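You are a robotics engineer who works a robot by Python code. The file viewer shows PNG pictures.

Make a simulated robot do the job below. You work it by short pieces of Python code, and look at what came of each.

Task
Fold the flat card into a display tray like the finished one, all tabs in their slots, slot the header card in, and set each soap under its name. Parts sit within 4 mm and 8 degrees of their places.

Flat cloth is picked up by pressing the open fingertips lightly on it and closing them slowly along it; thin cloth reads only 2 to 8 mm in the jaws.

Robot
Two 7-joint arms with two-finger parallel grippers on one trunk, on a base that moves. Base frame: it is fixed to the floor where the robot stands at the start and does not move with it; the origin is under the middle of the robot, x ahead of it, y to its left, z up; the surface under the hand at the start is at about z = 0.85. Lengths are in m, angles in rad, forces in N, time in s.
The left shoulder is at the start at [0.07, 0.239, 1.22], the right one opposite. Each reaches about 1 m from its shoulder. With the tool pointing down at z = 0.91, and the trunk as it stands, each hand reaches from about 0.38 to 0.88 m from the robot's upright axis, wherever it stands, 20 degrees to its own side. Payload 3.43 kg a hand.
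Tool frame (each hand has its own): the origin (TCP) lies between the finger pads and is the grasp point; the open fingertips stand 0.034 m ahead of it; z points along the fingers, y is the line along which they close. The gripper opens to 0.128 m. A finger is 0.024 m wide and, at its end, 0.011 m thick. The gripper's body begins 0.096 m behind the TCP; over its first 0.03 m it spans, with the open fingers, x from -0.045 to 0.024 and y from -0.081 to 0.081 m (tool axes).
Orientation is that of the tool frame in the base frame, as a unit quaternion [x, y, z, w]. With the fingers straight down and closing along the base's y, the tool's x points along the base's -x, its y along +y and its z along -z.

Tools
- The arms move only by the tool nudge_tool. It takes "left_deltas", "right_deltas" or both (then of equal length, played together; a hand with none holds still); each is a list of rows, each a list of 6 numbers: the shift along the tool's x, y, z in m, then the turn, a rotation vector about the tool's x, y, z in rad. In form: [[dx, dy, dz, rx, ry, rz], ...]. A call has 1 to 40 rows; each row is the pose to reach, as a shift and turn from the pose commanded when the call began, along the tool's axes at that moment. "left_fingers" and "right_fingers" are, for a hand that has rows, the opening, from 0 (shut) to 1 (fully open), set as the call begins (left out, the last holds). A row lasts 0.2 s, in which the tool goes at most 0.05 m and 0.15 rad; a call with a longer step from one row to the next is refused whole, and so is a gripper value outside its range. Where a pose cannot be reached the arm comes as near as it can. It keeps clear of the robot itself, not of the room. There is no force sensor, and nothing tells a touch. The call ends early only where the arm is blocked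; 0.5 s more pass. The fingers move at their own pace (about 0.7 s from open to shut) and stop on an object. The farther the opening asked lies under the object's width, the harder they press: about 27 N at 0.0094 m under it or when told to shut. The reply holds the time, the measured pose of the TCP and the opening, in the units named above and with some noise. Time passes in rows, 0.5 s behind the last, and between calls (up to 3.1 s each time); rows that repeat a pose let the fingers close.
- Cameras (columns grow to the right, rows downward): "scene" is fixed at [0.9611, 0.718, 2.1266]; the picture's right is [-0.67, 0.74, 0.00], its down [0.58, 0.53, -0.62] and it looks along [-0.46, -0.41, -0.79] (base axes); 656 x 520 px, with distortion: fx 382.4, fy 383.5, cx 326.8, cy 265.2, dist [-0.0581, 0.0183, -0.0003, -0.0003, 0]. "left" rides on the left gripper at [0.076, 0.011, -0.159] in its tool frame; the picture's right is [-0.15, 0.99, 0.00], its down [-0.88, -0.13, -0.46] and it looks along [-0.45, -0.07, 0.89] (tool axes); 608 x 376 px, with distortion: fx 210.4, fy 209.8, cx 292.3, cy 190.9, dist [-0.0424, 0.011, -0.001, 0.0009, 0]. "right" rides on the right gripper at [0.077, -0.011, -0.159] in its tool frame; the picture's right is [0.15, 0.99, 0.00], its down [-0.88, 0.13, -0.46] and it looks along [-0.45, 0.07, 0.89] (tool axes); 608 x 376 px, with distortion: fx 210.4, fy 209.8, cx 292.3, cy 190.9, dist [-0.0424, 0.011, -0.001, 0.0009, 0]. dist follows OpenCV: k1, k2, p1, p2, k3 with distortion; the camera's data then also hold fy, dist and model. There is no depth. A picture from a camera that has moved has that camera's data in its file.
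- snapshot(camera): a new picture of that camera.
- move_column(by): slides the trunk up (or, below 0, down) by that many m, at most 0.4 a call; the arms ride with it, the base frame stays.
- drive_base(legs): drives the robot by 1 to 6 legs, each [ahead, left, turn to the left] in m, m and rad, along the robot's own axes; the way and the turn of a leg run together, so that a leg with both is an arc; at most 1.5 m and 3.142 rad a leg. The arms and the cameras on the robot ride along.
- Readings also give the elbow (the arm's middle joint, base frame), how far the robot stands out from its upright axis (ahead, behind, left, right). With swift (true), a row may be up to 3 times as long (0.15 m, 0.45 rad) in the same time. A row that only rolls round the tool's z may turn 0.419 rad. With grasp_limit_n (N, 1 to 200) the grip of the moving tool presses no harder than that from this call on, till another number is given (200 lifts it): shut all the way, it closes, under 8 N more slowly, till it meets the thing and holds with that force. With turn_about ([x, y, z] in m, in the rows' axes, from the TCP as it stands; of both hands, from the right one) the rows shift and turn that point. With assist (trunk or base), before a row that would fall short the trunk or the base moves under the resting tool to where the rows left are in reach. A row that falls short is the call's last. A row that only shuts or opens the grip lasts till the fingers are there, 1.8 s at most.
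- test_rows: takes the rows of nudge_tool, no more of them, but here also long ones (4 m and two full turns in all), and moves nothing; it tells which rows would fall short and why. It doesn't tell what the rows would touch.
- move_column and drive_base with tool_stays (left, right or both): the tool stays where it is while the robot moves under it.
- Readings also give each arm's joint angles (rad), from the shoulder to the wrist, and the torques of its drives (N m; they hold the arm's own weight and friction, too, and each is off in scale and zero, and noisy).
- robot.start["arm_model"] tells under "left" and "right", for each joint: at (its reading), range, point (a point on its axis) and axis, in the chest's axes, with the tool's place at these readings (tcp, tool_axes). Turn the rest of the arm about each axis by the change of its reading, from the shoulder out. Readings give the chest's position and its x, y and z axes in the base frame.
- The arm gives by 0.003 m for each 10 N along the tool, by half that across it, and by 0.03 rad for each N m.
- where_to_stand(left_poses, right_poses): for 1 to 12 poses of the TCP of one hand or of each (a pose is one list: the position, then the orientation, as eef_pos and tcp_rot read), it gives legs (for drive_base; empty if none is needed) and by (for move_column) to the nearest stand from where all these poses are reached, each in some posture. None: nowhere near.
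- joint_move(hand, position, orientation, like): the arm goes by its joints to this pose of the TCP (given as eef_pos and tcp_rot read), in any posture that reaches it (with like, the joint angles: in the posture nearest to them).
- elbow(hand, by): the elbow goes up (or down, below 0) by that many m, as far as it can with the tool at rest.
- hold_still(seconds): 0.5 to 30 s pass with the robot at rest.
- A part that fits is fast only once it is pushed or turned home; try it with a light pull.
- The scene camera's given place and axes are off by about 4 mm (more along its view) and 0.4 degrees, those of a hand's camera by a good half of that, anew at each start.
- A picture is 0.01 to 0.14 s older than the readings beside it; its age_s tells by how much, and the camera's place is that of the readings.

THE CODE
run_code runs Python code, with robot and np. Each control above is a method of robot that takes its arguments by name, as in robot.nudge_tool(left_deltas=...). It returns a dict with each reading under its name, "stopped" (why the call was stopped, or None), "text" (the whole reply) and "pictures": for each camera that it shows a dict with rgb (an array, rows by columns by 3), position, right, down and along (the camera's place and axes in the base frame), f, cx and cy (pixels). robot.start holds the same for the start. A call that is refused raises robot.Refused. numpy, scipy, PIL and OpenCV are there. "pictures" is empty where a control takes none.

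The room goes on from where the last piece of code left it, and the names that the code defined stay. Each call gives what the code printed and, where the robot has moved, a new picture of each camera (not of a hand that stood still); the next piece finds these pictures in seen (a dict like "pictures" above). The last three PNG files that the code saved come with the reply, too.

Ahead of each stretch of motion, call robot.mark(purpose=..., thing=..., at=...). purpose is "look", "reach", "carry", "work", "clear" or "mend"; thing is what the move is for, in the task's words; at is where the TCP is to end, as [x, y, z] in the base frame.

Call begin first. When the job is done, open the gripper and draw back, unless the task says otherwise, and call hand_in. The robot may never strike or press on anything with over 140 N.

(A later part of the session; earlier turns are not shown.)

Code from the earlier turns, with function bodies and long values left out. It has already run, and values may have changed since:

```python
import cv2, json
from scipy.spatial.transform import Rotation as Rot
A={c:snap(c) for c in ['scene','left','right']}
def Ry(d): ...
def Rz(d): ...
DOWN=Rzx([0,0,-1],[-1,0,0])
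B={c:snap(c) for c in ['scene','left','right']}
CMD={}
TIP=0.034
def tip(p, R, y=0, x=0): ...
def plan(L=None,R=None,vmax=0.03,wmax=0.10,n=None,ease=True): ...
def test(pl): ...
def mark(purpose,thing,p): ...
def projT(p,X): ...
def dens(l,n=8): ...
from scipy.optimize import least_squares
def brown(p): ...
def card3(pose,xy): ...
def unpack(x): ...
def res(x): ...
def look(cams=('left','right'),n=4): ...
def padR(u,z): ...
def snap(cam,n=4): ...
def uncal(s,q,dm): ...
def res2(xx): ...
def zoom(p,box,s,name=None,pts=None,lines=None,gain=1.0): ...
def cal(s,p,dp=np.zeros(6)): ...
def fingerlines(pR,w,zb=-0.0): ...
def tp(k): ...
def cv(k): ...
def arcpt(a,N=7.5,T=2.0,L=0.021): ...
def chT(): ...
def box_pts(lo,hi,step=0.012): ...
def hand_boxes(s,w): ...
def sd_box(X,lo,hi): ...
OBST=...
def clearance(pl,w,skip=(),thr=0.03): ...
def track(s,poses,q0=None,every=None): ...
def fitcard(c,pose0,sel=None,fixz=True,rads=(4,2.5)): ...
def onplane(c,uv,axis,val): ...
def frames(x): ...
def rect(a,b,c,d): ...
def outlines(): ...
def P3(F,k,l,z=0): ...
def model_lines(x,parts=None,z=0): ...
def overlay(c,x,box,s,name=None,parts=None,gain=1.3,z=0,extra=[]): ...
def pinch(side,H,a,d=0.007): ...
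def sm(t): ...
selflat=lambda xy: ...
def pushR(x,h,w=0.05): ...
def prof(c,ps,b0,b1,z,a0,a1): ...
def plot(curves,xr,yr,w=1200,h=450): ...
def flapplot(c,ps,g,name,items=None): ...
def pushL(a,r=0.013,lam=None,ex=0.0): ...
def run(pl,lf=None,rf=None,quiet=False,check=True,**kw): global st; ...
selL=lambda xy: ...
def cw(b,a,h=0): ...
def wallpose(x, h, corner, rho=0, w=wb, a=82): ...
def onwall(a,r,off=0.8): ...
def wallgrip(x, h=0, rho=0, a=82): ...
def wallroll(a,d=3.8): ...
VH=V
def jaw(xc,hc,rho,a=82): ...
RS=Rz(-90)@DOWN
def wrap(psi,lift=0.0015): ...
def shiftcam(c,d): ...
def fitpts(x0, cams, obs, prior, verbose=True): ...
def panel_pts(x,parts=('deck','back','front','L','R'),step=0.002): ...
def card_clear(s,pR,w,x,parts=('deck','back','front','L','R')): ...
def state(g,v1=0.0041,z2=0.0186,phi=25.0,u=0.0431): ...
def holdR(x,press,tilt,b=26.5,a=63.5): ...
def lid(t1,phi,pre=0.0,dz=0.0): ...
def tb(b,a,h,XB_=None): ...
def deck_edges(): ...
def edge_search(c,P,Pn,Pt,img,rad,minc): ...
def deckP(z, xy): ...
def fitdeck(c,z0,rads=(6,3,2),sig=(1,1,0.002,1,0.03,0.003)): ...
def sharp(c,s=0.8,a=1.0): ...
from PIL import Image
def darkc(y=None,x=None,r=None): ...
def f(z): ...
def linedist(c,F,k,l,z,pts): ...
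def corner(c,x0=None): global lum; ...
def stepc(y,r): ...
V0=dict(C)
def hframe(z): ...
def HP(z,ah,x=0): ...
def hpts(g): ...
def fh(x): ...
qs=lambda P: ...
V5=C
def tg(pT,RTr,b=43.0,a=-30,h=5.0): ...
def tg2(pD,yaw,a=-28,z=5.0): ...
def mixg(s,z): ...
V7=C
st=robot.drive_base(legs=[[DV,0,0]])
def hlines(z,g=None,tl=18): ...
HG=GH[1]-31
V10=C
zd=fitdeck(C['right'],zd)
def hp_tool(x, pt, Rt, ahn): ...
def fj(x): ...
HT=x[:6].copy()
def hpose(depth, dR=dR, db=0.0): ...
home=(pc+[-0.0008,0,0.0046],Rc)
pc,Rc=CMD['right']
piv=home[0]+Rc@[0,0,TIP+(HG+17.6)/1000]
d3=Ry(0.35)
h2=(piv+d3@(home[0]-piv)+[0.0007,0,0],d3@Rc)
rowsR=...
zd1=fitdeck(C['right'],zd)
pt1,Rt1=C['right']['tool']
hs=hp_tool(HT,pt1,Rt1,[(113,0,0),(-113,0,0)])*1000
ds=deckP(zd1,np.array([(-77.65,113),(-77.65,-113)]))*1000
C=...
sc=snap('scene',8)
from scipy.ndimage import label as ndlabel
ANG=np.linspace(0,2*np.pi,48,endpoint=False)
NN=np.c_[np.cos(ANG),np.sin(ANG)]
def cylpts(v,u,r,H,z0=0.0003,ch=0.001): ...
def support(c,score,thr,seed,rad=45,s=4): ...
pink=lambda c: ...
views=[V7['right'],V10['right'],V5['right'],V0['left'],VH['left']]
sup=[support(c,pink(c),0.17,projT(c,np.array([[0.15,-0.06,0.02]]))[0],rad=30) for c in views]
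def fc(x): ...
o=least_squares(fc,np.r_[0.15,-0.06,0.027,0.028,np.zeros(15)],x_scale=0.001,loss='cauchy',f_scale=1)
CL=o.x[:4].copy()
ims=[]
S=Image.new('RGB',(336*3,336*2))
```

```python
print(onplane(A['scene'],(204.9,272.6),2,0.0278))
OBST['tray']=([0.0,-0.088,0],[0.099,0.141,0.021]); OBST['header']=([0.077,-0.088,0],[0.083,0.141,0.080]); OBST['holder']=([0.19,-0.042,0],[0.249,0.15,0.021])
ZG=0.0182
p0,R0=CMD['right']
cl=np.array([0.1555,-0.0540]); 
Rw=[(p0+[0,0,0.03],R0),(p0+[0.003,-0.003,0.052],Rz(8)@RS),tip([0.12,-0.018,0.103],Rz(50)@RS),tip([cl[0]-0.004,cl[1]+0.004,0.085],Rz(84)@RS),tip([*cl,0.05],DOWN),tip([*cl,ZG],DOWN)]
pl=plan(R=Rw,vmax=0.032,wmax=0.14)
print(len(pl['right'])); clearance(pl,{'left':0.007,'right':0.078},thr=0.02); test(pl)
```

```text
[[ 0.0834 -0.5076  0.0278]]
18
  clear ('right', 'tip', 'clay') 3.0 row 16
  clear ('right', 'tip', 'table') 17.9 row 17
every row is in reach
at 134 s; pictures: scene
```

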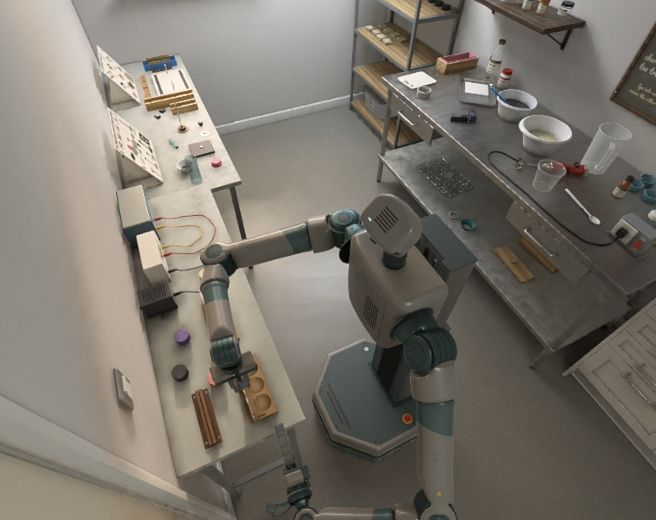

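```python
CMD['right']=(CMD['right'][0]+[-0.001,-0.001,0.0004],Rot.from_rotvec(np.radians([0,-0.25,0.15])).as_matrix()@CMD['right'][1])
p0,R0=CMD['right']; ZG=0.0186
Rw=[(p0+[0,0,0.03],R0),(p0+[0.003,-0.003,0.052],Rz(8)@RS),tip([0.12,-0.018,0.103],Rz(50)@RS),tip([cl[0]-0.004,cl[1]+0.004,0.085],Rz(84)@RS),tip([*cl,0.05],DOWN),tip([*cl,ZG],DOWN)]
pl=plan(R=Rw,vmax=0.032,wmax=0.14)
mark('reach','the clay soap',Rw[-1][0])
run(pl,rf=0.078)
C=look(('right','left'),12); V16=C
c=C['right']
def fitsoap(c,score,thr,x0,free=(0,1),rad=60,show=None,use=None):
    h=support(c,score,thr,projT(c,np.array([[x0[0],x0[1],x0[4]+x0[3]]]))[0],rad=rad); x0=np.array(x0,float); fr=list(free)
    use=np.ones(48,bool) if use is None else use
    def f(z):
        x=x0.copy(); x[fr]=z; return ((projT(c,cylpts(*x))@NN.T).max(0)-h)[use]/0.5
    o=least_squares(f,x0[fr],x_scale=0.001,loss='cauchy',f_scale=1); x=x0.copy(); x[fr]=o.x
    print('soap',(x*1000).round(1),'res',(o.fun*0.5).round(1)[::3])
    if show:
        q=projT(c,cylpts(*x)); m=q.mean(0).astype(int); zoom(c,(m[0]-70,m[1]-70,m[0]+70,m[1]+70),6,show,lines=[q[:72],q[216:]],gain=1.3)
    return x
xs=fitsoap(c,pink(c),0.17,[*cl,0.027,0.0276,0.0003],show='a.png'); print(c['tool'][0])
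```

```text
left tcp [ 19.4 234.4  76.5] tip [ 16.1 200.6  76.5] err [-3.6 -0.   0.6] [-0.1 -0.2  0. ] w 0.0062
    q [0.398, 0.883, -0.634, 1.677, -0.621, 1.19, -0.063] tau [16.74, 12.87, 10.1, 5.46, 1.35, -0.11, -0.11] elb [-0.27  0.6   0.11]
right tcp [154.6 -54.1  52.8] tip [154.6 -54.2  18.8] err [-0.9 -0.1  0.2] [-0.1 -0.  -0.1] w 0.0776
    q [1.4, 0.436, -1.524, 1.606, -1.731, 1.548, -1.976] tau [27.22, -0.07, 10.91, 0.94, -0.07, 0.37, 0.01] elb [-0.01 -0.35  0.3 ]
stopped None clock 138.4 chest [-0.4742  0.0431  0.3692]
soap [154.7 -54.3  27.   27.6   0.3] res [-24.  -43.7 -53.2 -50.5 -35.7 -30.7 -16.5   0.7   0.6  -0.2  -0.2  -0.1  -0.1   0.9   0.3  -0.4]
[ 0.1539 -0.0537  0.0523]
at 138 s; pictures: scene, right, a.png
```

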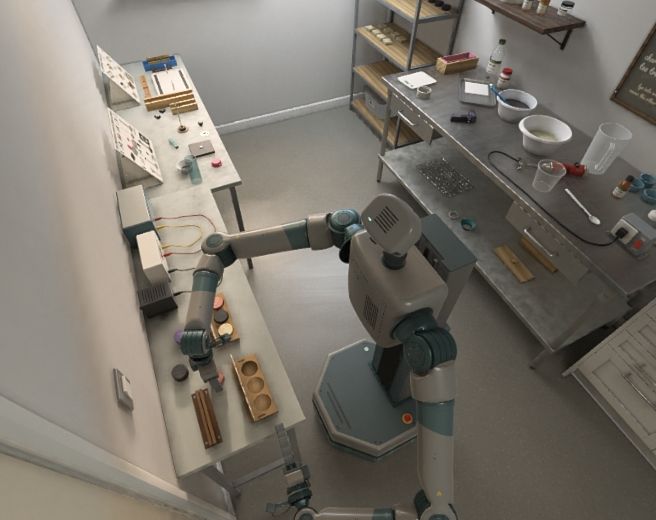

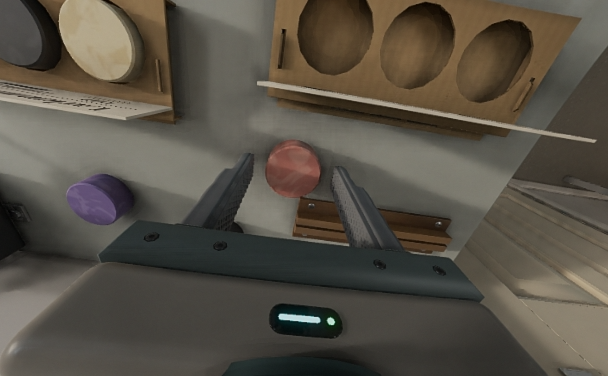

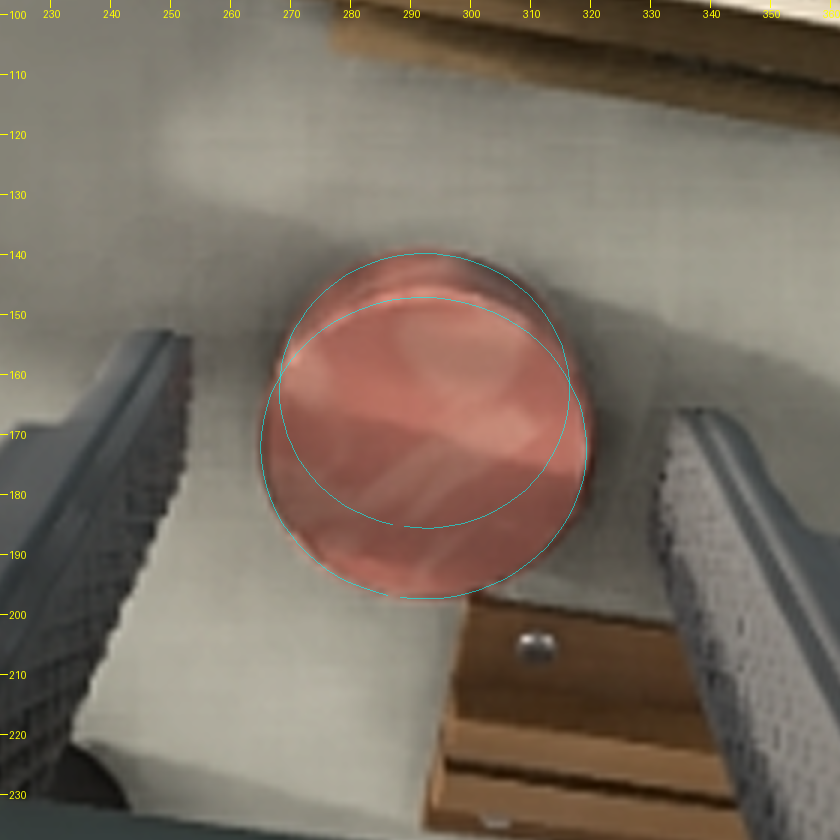

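```python
run({'right':[CMD['right']]},rf=0.0485,quiet=True); print('w',st['right_width'])
assert 0.05<st['right_width']<0.056
hole=lambda z,a:deckP(z,np.array([(-35.8,a)]))[0]
zd=np.r_[0.0014,0.0262,0.0193,np.radians(-0.2),np.radians(0.4),0]
hR=hole(zd,-66); print(hR)
Rw=[tip([*cl,0.05],DOWN),tip([cl[0]-0.008,cl[1]+0.001,0.095],DOWN),tip([0.12,-0.05,0.118],DOWN),tip([0.075,-0.044,0.121],DOWN),tip([hR[0]+0.004,hR[1],0.112],DOWN),tip([hR[0]-0.001,hR[1],0.085],DOWN),tip([hR[0]-0.0008,hR[1],0.046],DOWN)]
pl=plan(R=Rw,vmax=0.03)
def soapclear(pl,off=0.0185,thr=0.02,skip=()):
    best={}
    P=[CMD['right']]+list(pl['right'])
    for i in range(len(P)-1):
        for s in (0.33,0.66,1):
            t=(P[i][0]+P[i][1][:,2]*TIP)*(1-s)+(P[i+1][0]+P[i+1][1][:,2]*TIP)*s; X=cylpts(t[0],t[1],0.027,0.0276,t[2]-off)
            for o,b in OBST.items():
                if o in skip: continue
                d=sd_box(X,*b).min()
                if d<best.get(o,(thr,))[0]: best[o]=(round(d,4),i)
    print('soap clearance',best)
soapclear(pl,skip=('clay','table')); print(len(pl['right']))
mark('carry','the clay soap',Rw[-1][0])
run(pl)
C=look(('right','left'),12); V17=C; c=C['right']
zd1=fitdeck(c,zd)
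zoom(C['left'],(205,60,300,170),8,'b.png',gain=1.4)
```

```text
w 0.0509
[ 0.037  -0.0399  0.0195]
soap clearance {'holder': (np.float64(0.0095), 0), 'header': (np.float64(0.0089), 8), 'tray': (np.float64(0.0065), 11)}
12
left tcp [ 19.4 234.3  76.6] tip [ 16.2 200.5  76.6] err [-3.5 -0.1  0.7] [-0.1 -0.2  0. ] w 0.0062
    q [0.398, 0.881, -0.634, 1.677, -0.621, 1.19, -0.063] tau [16.48, 13.15, 9.9, 5.46, 1.38, -0.29, -0.13] elb [-0.27  0.6   0.11]
right tcp [ 35.5 -38.3  81. ] tip [ 35.6 -38.4  47. ] err [-0.6  1.6  1. ] [-0.2 -0.  -0.1] w 0.0509
    q [1.407, 0.492, -1.51, 2.011, -1.712, 1.618, -1.63] tau [24.24, -0.14, 11.01, 0.24, 0.03, 0.13, -0.01] elb [-0.02 -0.37  0.31]
stopped None clock 141.7 chest [-0.4745  0.0431  0.3692]
deck 151 [ 1.7 26.4 18.3] [-0.39  1.05 -0.  ] 0.29
at 142 s; pictures: scene, right, b.png
```

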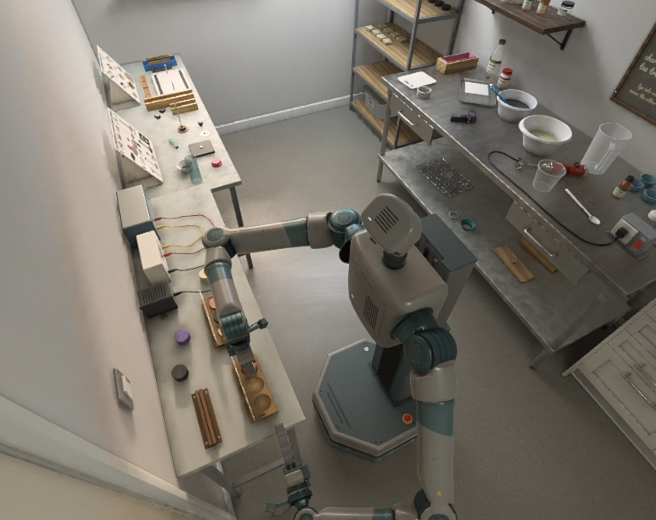

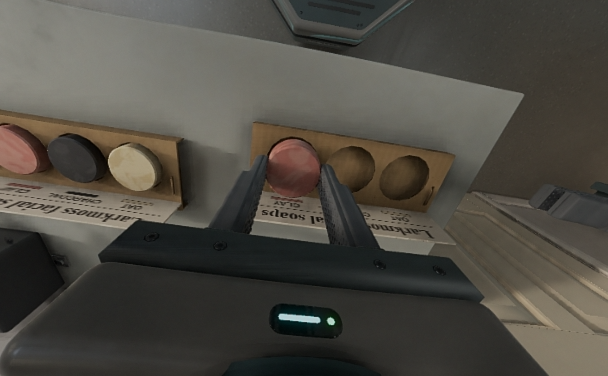

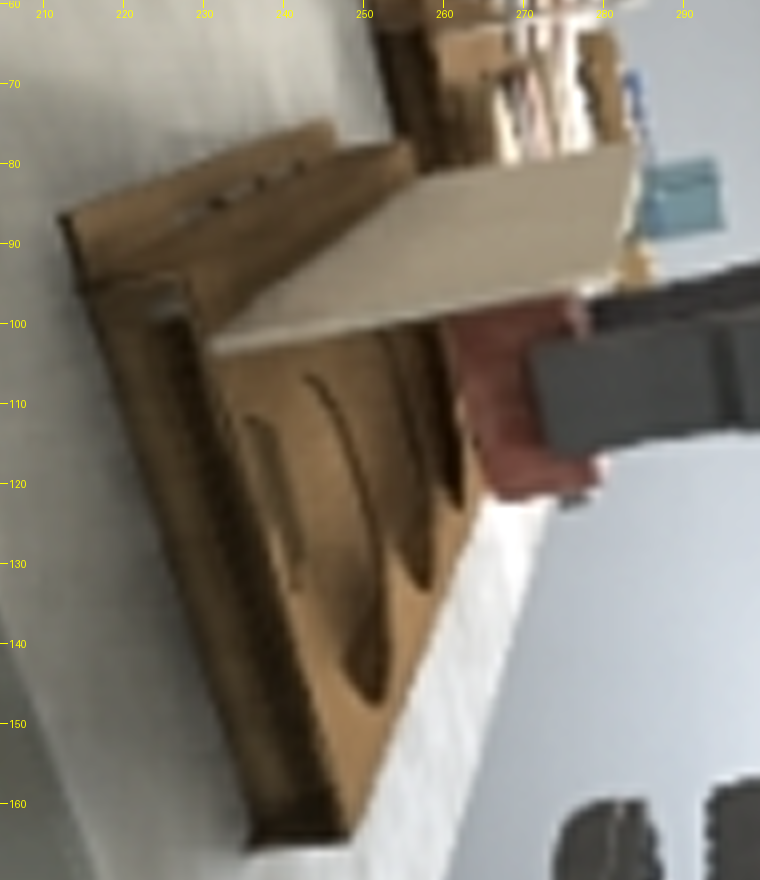

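```python
C=look(('right','left'),24); c=C['right']
def fitholes(c,z0,skip=(),show=None,box=None,free=(0,1,2,3)):
    # deck pose from the front edge, the ends and the rims of free holes
    P=[];Nn=[]
    for a in np.linspace(-108,108,37): P.append((0.8,a)); Nn.append((1,0))
    for sg in(-1,1):
        for b in np.linspace(-4,-70,12): P.append((b,sg*113.2)); Nn.append((0,sg))
    n0=len(P)
    for k in(-66,0,66):
        if k in skip: continue
        for t in np.linspace(0,2*np.pi,32,endpoint=False): P.append((-35.8+28.75*np.cos(t),k+28.75*np.sin(t))); Nn.append((-np.cos(t),-np.sin(t)))
    xy=np.array(P,float); nn=np.array(Nn,float); tt=np.c_[nn[:,1],-nn[:,0]]
    z=np.array(z0,float); z0=z.copy(); br=brown(c); lum=c['rgb'].astype(float).mean(2); sig=np.array([1,1,0.002,1,0.004,0.003])
    for rad in(4,2,2):
        Pp,Pn,Pt=deckP(z,xy),deckP(z,xy+nn),deckP(z,xy+tt)
        e1=edge_search(c,Pp[:n0],Pn[:n0],Pt[:n0],br,rad,15); e=e1
        if len(xy)>n0:
            e2=edge_search(c,Pp[n0:],Pn[n0:],Pt[n0:],lum,rad,8); e2[:,0]+=n0; e=np.vstack([e1,e2])
        idx=e[:,0].astype(int)
        f=lambda x:np.r_[((projT(c,deckP(x,xy[idx]))-e[:,1:3])*e[:,3:5]).sum(1),(x-z0)/sig]
        o=least_squares(f,z,loss='soft_l1',f_scale=0.3,x_scale=[1,1,1,10,10,10]); z=o.x
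    print('deck',len(e),(z[:3]*1000).round(1),np.degrees(z[3:]).round(2),np.median(np.abs(o.fun)).round(2))
    return z
def decklines(c,z):
    t=np.linspace(0,2*np.pi,40); L=[np.c_[-35.8+28.75*np.cos(t),k+28.75*np.sin(t)] for k in(-66,0,66)]+[np.array(dens(np.array([(-77,113.2),(0.8,113.2),(0.8,-113.2),(-77,-113.2)],float),8))]
    return [projT(c,deckP(z,l)) for l in L]
zd1=fitholes(c,zd,skip=(-66,))
pt1,Rt1=c['tool']; t1=pt1+Rt1[:,2]*TIP
use=(np.sin(ANG)<-0.5)|(np.sin(ANG)>0.5)
r=c['rgb'].astype(float); sc_pink=(r[...,0]-r[...,1])/(r[...,0]+15)-1.5*(r[...,1]-r[...,2])/(r[...,0]+15)
print(sc_pink[168,293].round(2),sc_pink[140,293].round(2),sc_pink[130,293].round(2),sc_pink[205,293].round(2))
xs=fitsoap(c,sc_pink,0.05,[t1[0],t1[1],0.027,0.0276,t1[2]-0.018],use=use)
q=projT(c,cylpts(*xs)); zoom(c,(240,110,470,225),5,'a.png',lines=decklines(c,zd1)+[q[:72],q[216:]],gain=1.5)
print('tip',t1,'hole',hole(zd1,-66),'need',(hole(zd1,-66)[:2]-xs[:2])*1000)
```

```text
deck 115 [ 1.6 26.4 18.9] [-0.53  0.44 -0.01] 0.21
0.22 0.18 -0.14 -0.07
soap [ 35.7 -39.5  27.   27.6  28.6] res [-0.8 -0.4 -0.4 -0.6 -0.3  0.5 -1.6 -0.8 -0.8 -0.4  0.2]
tip [ 0.0357 -0.0393  0.0466] hole [ 0.0368 -0.0399  0.0192] need [ 1.0827 -0.418 ]
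at 142 s; pictures: a.png
```

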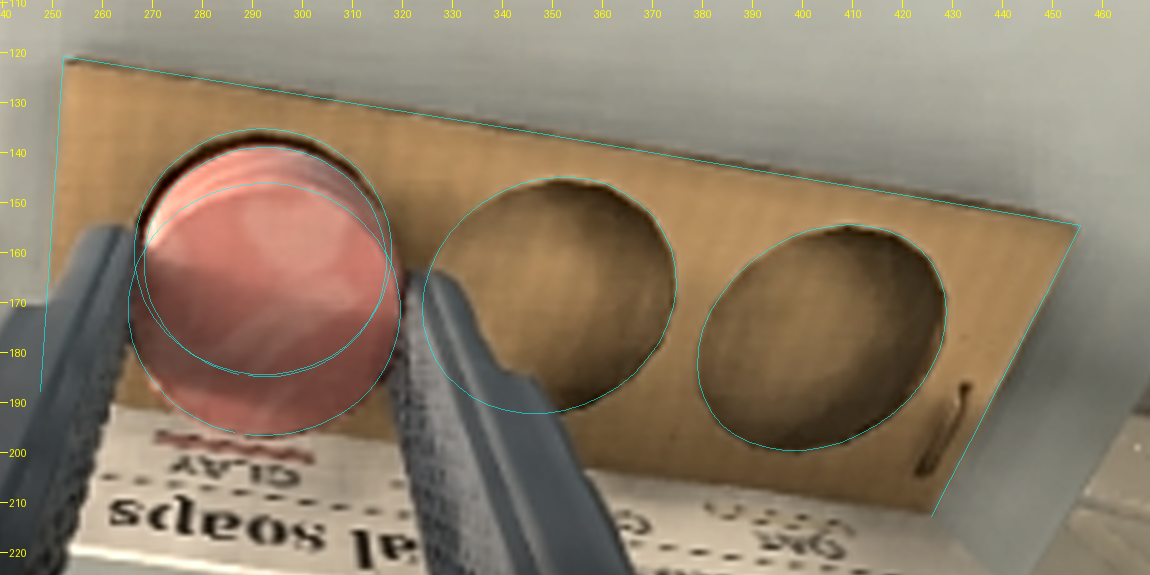

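```python
p0,R0=CMD['right']; dxy=np.r_[hole(zd1,-66)[:2]-xs[:2],0]+[0.0002,0,0]
Rp=Rz(-16)@R0
Rw=[(p0+dxy+[0,0,-0.005],Rz(-8)@R0),(p0+dxy+[0,0,-0.014],Rp),(p0+dxy+[0,0,-0.0268],Rp)]
pl=plan(R=Rw,n=7)
print([(P[0]*1000).round(1) for P in pl['right']])
mark('carry','the clay soap',Rw[-1][0])
run(pl)
C=look(('right','left'),12); c=C['right']
zoom(C['left'],(205,60,300,170),8,'b.png',gain=1.4)
zoom(c,(230,100,400,230),6,'a.png',gain=1.5)
```

```text
[array([ 36.4, -40. ,  79.3]), array([ 36.9, -40.1,  77.3]), array([ 37.4, -40.3,  75.3]), array([ 37.5, -40.3,  71.8]), array([ 37.5, -40.3,  68.1]), array([ 37.5, -40.3,  59.4]), array([ 37.5, -40.3,  53.2])]
left tcp [ 19.3 234.4  76.5] tip [ 16.  200.6  76.5] err [-3.7 -0.1  0.6] [-0.1 -0.2  0. ] w 0.0062
    q [0.4, 0.885, -0.632, 1.681, -0.62, 1.189, -0.058] tau [16.97, 12.6, 10.41, 5.85, 1.38, -0.1, -0.08] elb [-0.27  0.6   0.11]
right tcp [ 37.4 -41.   54.1] tip [ 37.3 -41.   20.1] err [-0.1 -0.6  0.9] [-0.   0.1  0.1] w 0.0509
    q [1.374, 0.497, -1.536, 1.997, -1.754, 1.588, -1.372] tau [22.92, 0.11, 10.05, 0.38, -0.26, 0.16, -0.03] elb [-0.02 -0.37  0.29]
stopped None clock 144.0 chest [-0.473   0.0427  0.3665]
at 144 s; pictures: scene, right, b.png, a.png
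```

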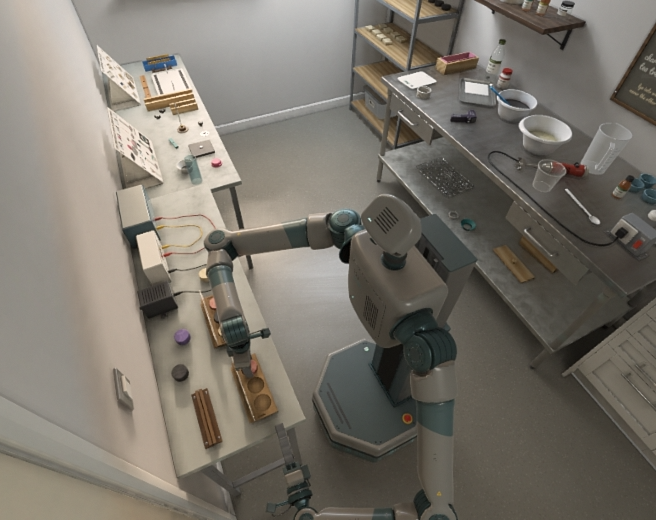

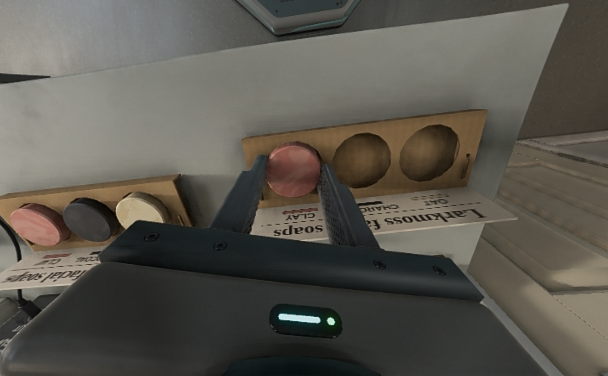

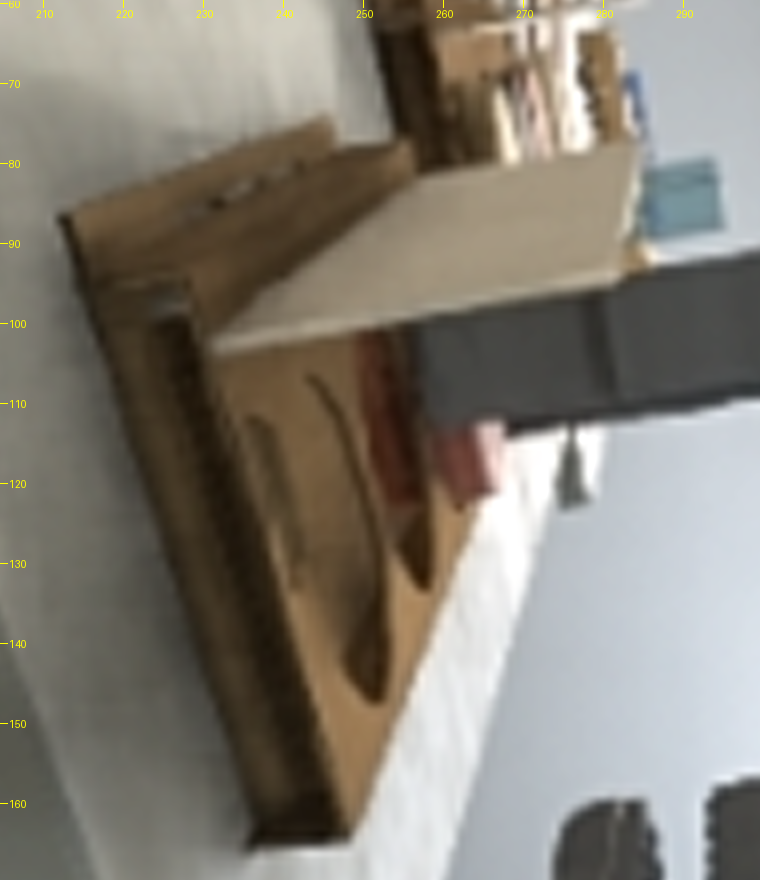

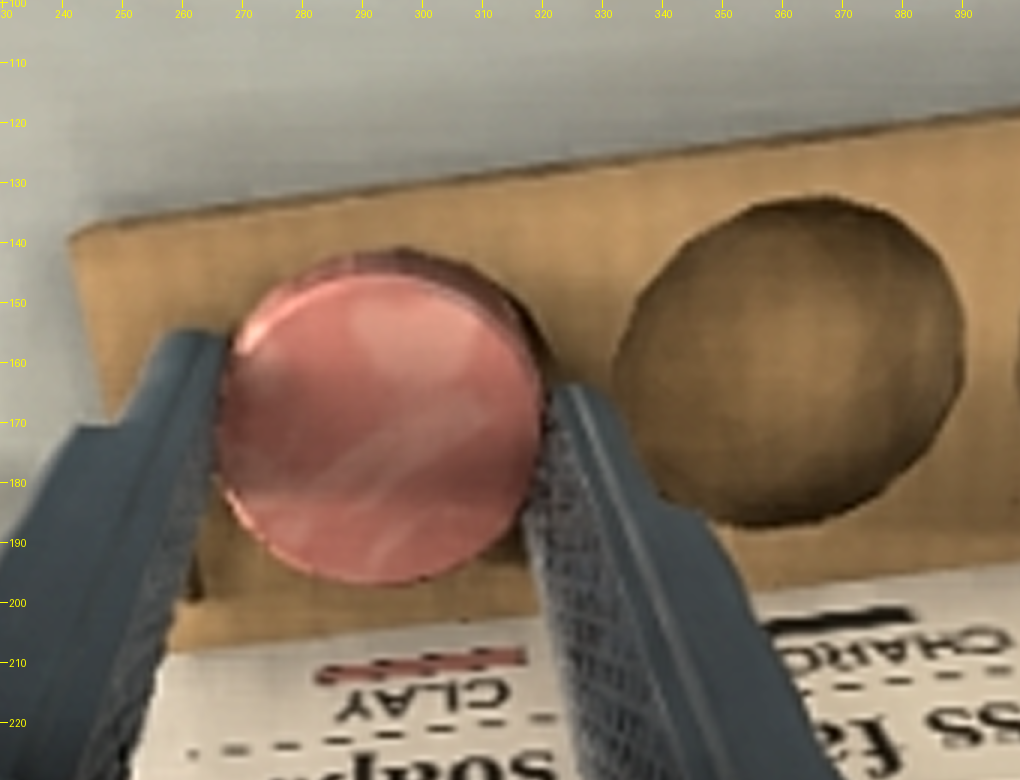

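```python
for k in ('A','B'):
    p=globals()[k]['right']; print(k,projT(p,np.array([[0.068,-0.508,0.0278]])))
p=cal('right',A['right']); q=projT(p,cylpts(0.068,-0.508,0.027,0.0276)); m=q.mean(0).astype(int)
zoom(p,(m[0]-50,m[1]-40,m[0]+50,m[1]+40),9,'a.png',lines=[q[:72],q[216:]])
p2=cal('right',B['right']); q=projT(p2,cylpts(0.068,-0.508,0.027,0.0276)); m=q.mean(0).astype(int)
zoom(p2,(m[0]-50,m[1]-40,m[0]+50,m[1]+40),9,'b.png',lines=[q[:72],q[216:]])
```

```text
A [[233.0165 170.8128]]
B [[106.0927 180.1176]]
at 144 s; pictures: a.png, b.png
```

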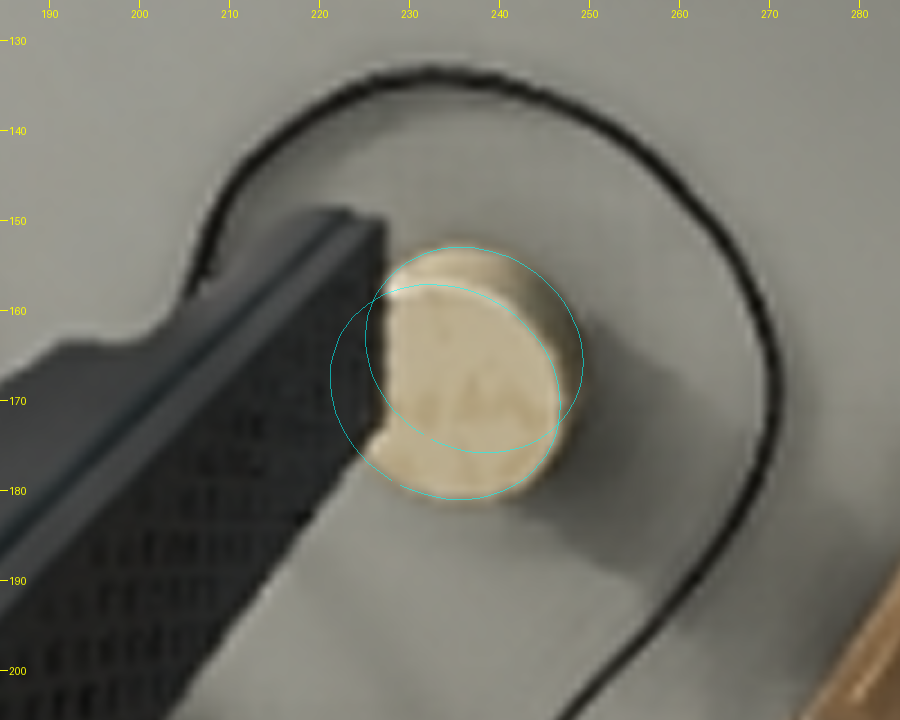

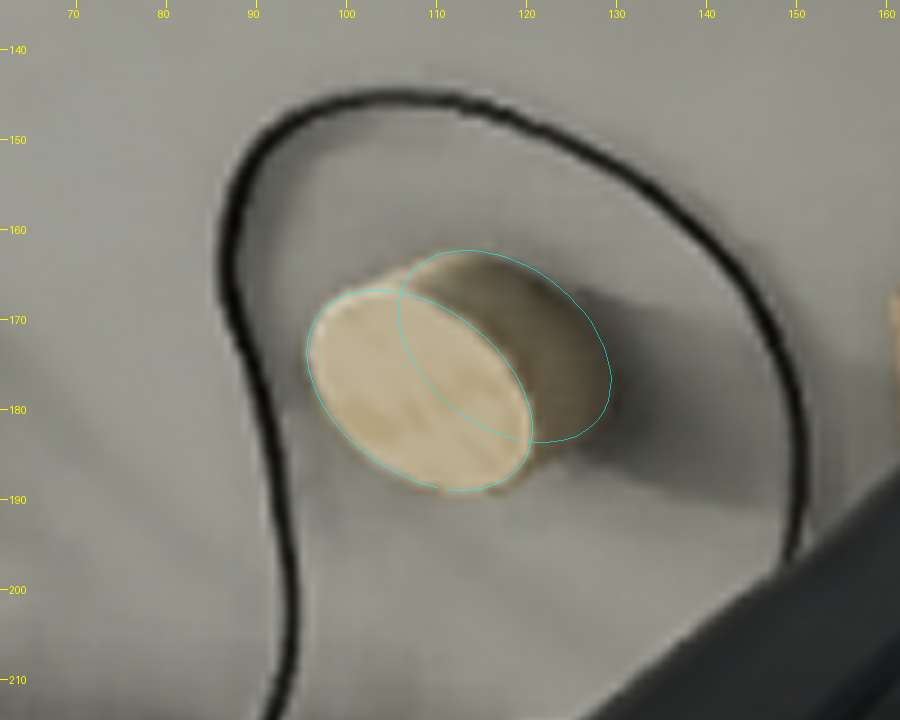

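```python
p0,R0=CMD['right']
mark('clear','the clay soap',p0+[0,0,0.03])
run({'right':[(p0+[0,0,0.0008],R0)]},rf=0.074,quiet=True); print('w',st['right_width']); assert st['right_width']>0.07
oa=np.array([0.0685,-0.508]); RO=Rz(-16)@DOWN
OBST['fin_header']=([0.103,-0.405,0],[0.115,-0.17,0.085])
Rw=[(p0+[0,0,0.022],R0),tip([0.036,-0.065,0.078],RO),tip([0.038,-0.16,0.105],RO),tip([0.05,-0.38,0.105],RO),tip([0.064,-0.485,0.085],RO),tip([*oa,0.05],RO),tip([*oa,ZG],RO)]
pl=plan(R=Rw,vmax=0.042)
print(len(pl['right'])); clearance(pl,{'left':0.007,'right':0.074},thr=0.03,skip=('clay',))
mark('reach','the oat soap',Rw[-1][0])
run(pl)
C=look(('right','left'),12); c=C['right']; V18=C
r=c['rgb'].astype(float); sc_c=(r[...,0]-r[...,2])/(r[...,0]+15); print(sc_c[168,293].round(2),sc_c[142,293].round(2),sc_c[125,293].round(2),sc_c[205,293].round(2))
xs=fitsoap(c,sc_c,0.15,[*oa,0.027,0.0276,0.0003],show='a.png'); print(c['tool'][0])
```

```text
w 0.0738
18
  clear ('right', 'tip', 'oat') -4.7 row 16
  clear ('right', 'tip', 'tray') 4.5 row 0
  clear ('right', 'fin', 'header') 10.9 row 0
  clear ('right', 'tip', 'header') 14.8 row 0
  clear ('right', 'tip', 'table') 18.3 row 17
  clear ('right', 'fin', 'oat') 22.6 row 17
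  clear ('right', 'tip', 'fin_header') 23.1 row 12
left tcp [ 19.7 232.5  77.8] tip [ 16.5 198.7  77.7] err [-3.2 -2.   1.9] [ 0.1 -0.2  0. ] w 0.0062
    q [0.398, 0.88, -0.634, 1.672, -0.621, 1.192, -0.063] tau [17.39, 12.88, 9.8, 5.21, 1.3, -0.19, -0.07] elb [-0.27  0.6   0.11]
right tcp [  66.3 -508.6   52.1] tip [  66.1 -508.6   18.1] err [-2.2 -0.6 -0.5] [0.1 0.2 0.1] w 0.0738
    q [1.325, 1.276, -1.468, 1.649, -1.653, 1.443, -2.491] tau [16.67, 5.97, 10.77, 1.03, -0.13, 0.35, 0.07] elb [-0.26 -0.6   0.34]
stopped None clock 149.6 chest [-0.4749  0.0407  0.3688]
0.25 0.18 0.07 0.06
soap [  68.6 -505.8   27.    27.6    0.3] res [-0.6 -0.6 -0.3 -0.  -0.3 -0.4 -0.6 -1.1 -0.2 -1.3 -1.2 -1.  -0.3 -0.1 -0.3 -0.9]
[ 0.0651 -0.508   0.052 ]
at 150 s; pictures: scene, right, a.png
```

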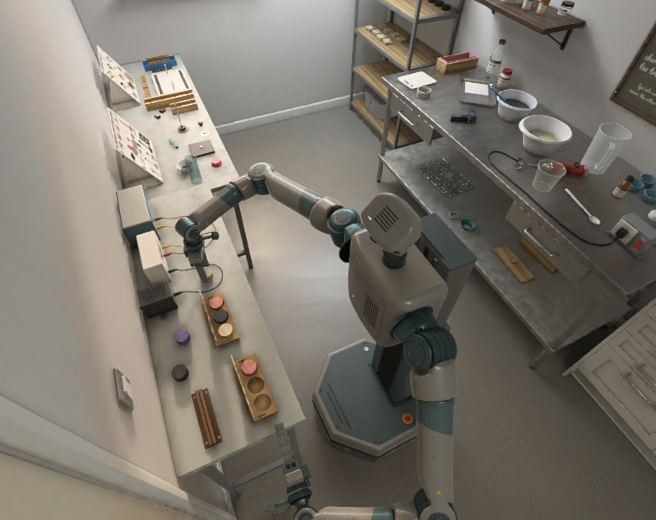

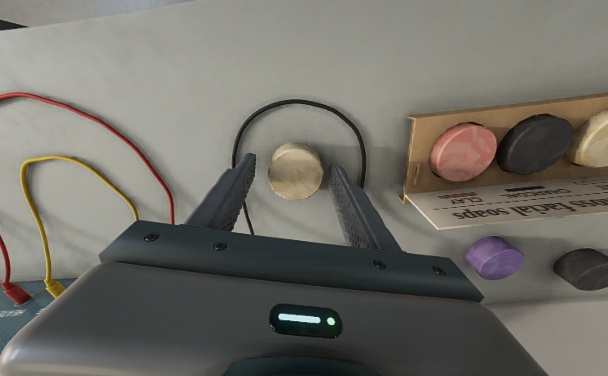

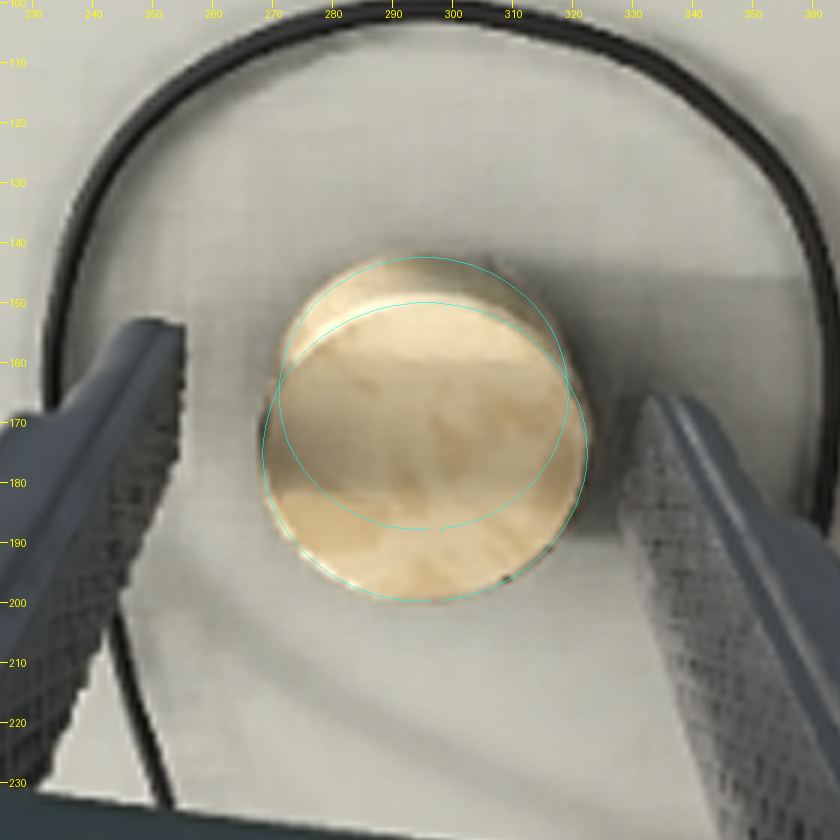

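```python
run({'right':[CMD['right']]},rf=0.0485,quiet=True); print('w',st['right_width'])
assert 0.05<st['right_width']<0.056
C=look(('right',),8); c=C['right']; pt1,Rt1=c['tool']; t1=pt1+Rt1[:,2]*TIP
r=c['rgb'].astype(float); sc_c=(r[...,0]-r[...,2])/(r[...,0]+15)
xs=fitsoap(c,sc_c,0.17,[t1[0],t1[1],0.027,0.0276,0.0003],use=use)
offT=Rt1.T@(np.r_[xs[:2],t1[2]]-t1); gz=t1[2]-0.0003; print('offset in tool',offT*1000,gz)
RL_=Rz(16)@DOWN; hL=hole(zd1,66); tg_=hL-RL_@offT
OBST['clay']=([0.009,-0.068,0],[0.065,-0.012,0.030])
p0,R0=CMD['right']
Rw=[(p0+[0,0,0.03],R0),tip([0.055,-0.48,0.08],RO),tip([0.03,-0.36,0.092],Rz(-10)@DOWN),tip([0.018,-0.12,0.092],Rz(4)@DOWN),tip([0.022,0.04,0.085],Rz(14)@DOWN),tip([tg_[0]-0.002,tg_[1]-0.005,0.066],RL_),tip([tg_[0],tg_[1],0.046],RL_)]
pl=plan(R=Rw,vmax=0.042)
soapclear(pl,skip=('oat','table'),thr=0.03); clearance(pl,{'left':0.007,'right':0.052},thr=0.02,skip=('oat',)); print(len(pl['right']))
mark('carry','the oat soap',Rw[-1][0])
run(pl)
C=look(('right','left'),24); V19=C; c=C['right']
zd2=fitholes(c,zd1,skip=(-66,66))
pt1,Rt1=c['tool']; t1=pt1+Rt1[:,2]*TIP; sp=t1+Rt1@offT
q=projT(c,cylpts(sp[0],sp[1],0.027,0.0276,t1[2]-gz)); zoom(c,(120,70,370,225),4.5,'a.png',lines=decklines(c,zd2)+[q[:72],q[216:]],gain=1.4)
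print('tip',t1,'hole',hole(zd2,66),'need',(hole(zd2,66)[:2]-sp[:2])*1000)
zoom(C['left'],(205,60,300,170),8,'b.png',gain=1.4)
```

```text
w 0.0512
soap [  67.6 -509.    27.    27.6    0.3] res [-0.7 -0.4 -0.2 -0.1  0.3 -0.3 -0.4 -0.3  0.3  0.  -0.2]
offset in tool [-2.8084 -0.1703 -0.0154] 0.01787369467679488
soap clearance {'header': (np.float64(0.0148), 20), 'tray': (np.float64(0.0065), 20)}
  clear ('right', 'fin', 'header') 16.7 row 20
21
left tcp [ 19.7 234.4  76.4] tip [ 16.5 200.5  76.3] err [-3.2 -0.1  0.5] [ 0.1 -0.2  0. ] w 0.0062
    q [0.398, 0.883, -0.634, 1.679, -0.621, 1.189, -0.061] tau [16.54, 12.88, 9.7, 5.35, 1.29, -0.15, -0.1] elb [-0.27  0.6   0.11]
right tcp [35.3 92.5 79.1] tip [35.3 92.5 45.1] err [ 0.1  1.  -0.9] [ 0.   0.  -0.2] w 0.0512
    q [1.414, 0.187, -1.524, 1.812, -1.719, 1.623, -1.803] tau [25.32, -0.79, 10.74, 1.02, 0.0, 0.24, 0.01] elb [ 0.01 -0.25  0.31]
stopped None clock 154.9 chest [-0.4737  0.0438  0.3692]
deck 87 [ 1.6 26.6 18.8] [-0.12  0.46  0.03] 0.18
tip [0.0349 0.0919 0.0453] hole [0.0375 0.0925 0.0191] need [-0.099  -0.0116]
at 155 s; pictures: scene, right, a.png, b.png
```

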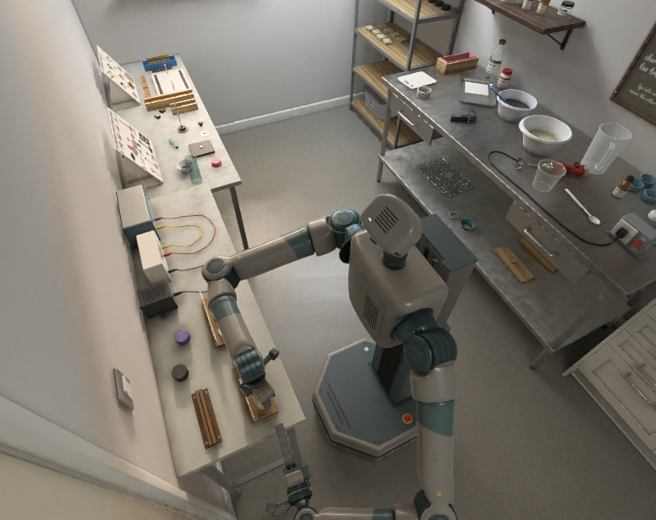

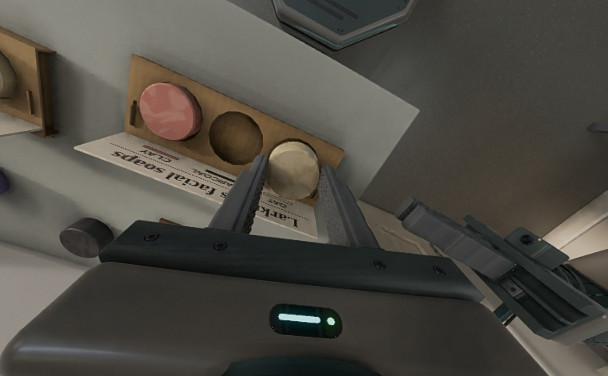

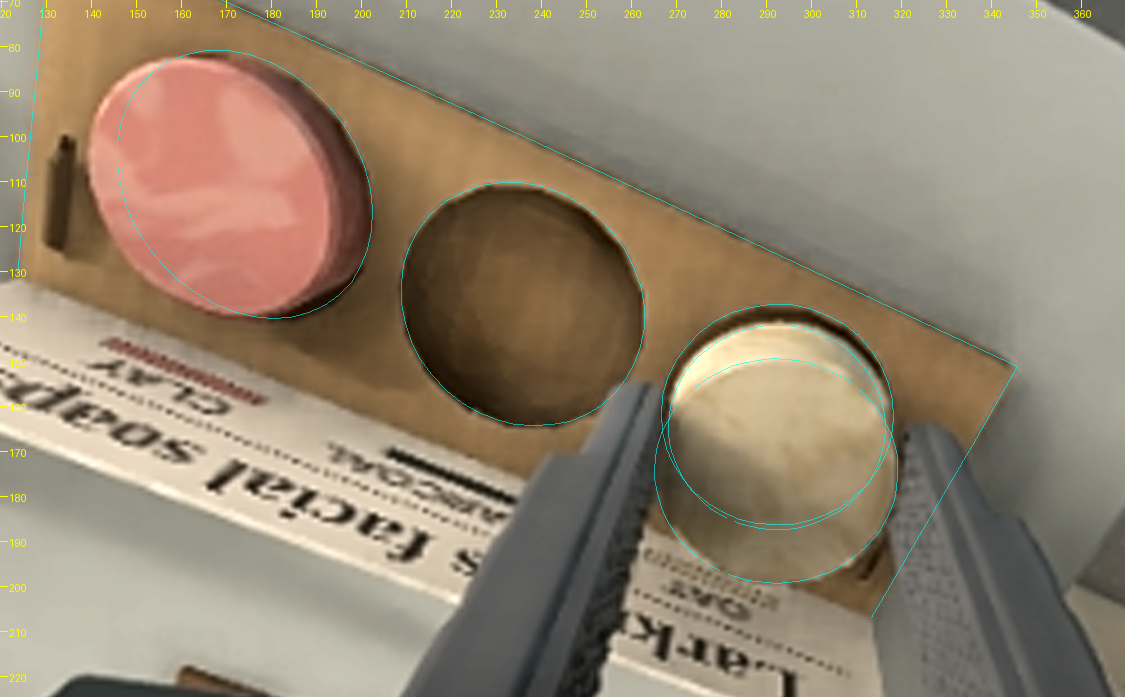

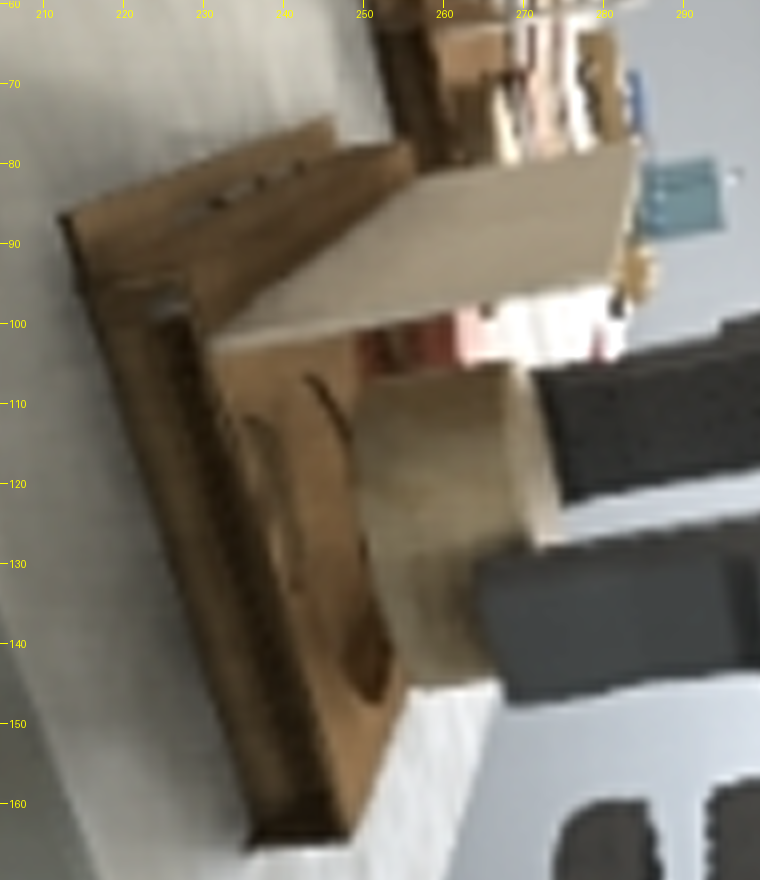

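```python
cq=V19['right']; lum=cq['rgb'].astype(float).mean(2)
q=projT(cq,cylpts(0.2627,-0.130,0.027,0.0276)); m=q.mean(0).astype(int); zoom(cq,(m[0]-40,m[1]-35,m[0]+40,m[1]+35),9,'c.png',lines=[q[:72],q[216:]],gain=1.6)
p0,R0=CMD['right']; dxy=np.array([0.0001,0.0003,0])
Rw=[(p0+dxy+[0,0,-0.008],R0),(p0+dxy+[0,0,-0.0255],R0)]
pl=plan(R=Rw,n=6)
mark('carry','the oat soap',Rw[-1][0])
run(pl)
C=look(('right','left'),12); c=C['right']
zoom(C['left'],(205,60,300,170),8,'b.png',gain=1.4)
zoom(c,(190,90,360,220),6,'a.png',gain=1.5)
```

```text
left tcp [ 19.8 234.3  76.4] tip [ 16.5 200.4  76.3] err [-3.2 -0.2  0.5] [ 0.1 -0.2  0. ] w 0.0062
    q [0.398, 0.883, -0.634, 1.679, -0.621, 1.189, -0.061] tau [17.4, 12.72, 9.46, 5.8, 1.37, -0.21, -0.07] elb [-0.27  0.6   0.11]
right tcp [35.5 92.8 53.4] tip [35.5 92.8 19.4] err [ 0.2  1.  -1.1] [ 0.   0.  -0.2] w 0.0512
    q [1.381, 0.19, -1.552, 1.799, -1.759, 1.595, -1.813] tau [25.18, -2.02, 11.26, 0.7, -0.09, 0.25, 0.03] elb [ 0.01 -0.25  0.29]
stopped None clock 157.3 chest [-0.4737  0.0436  0.3692]
at 157 s; pictures: scene, right, c.png, b.png, a.png
```

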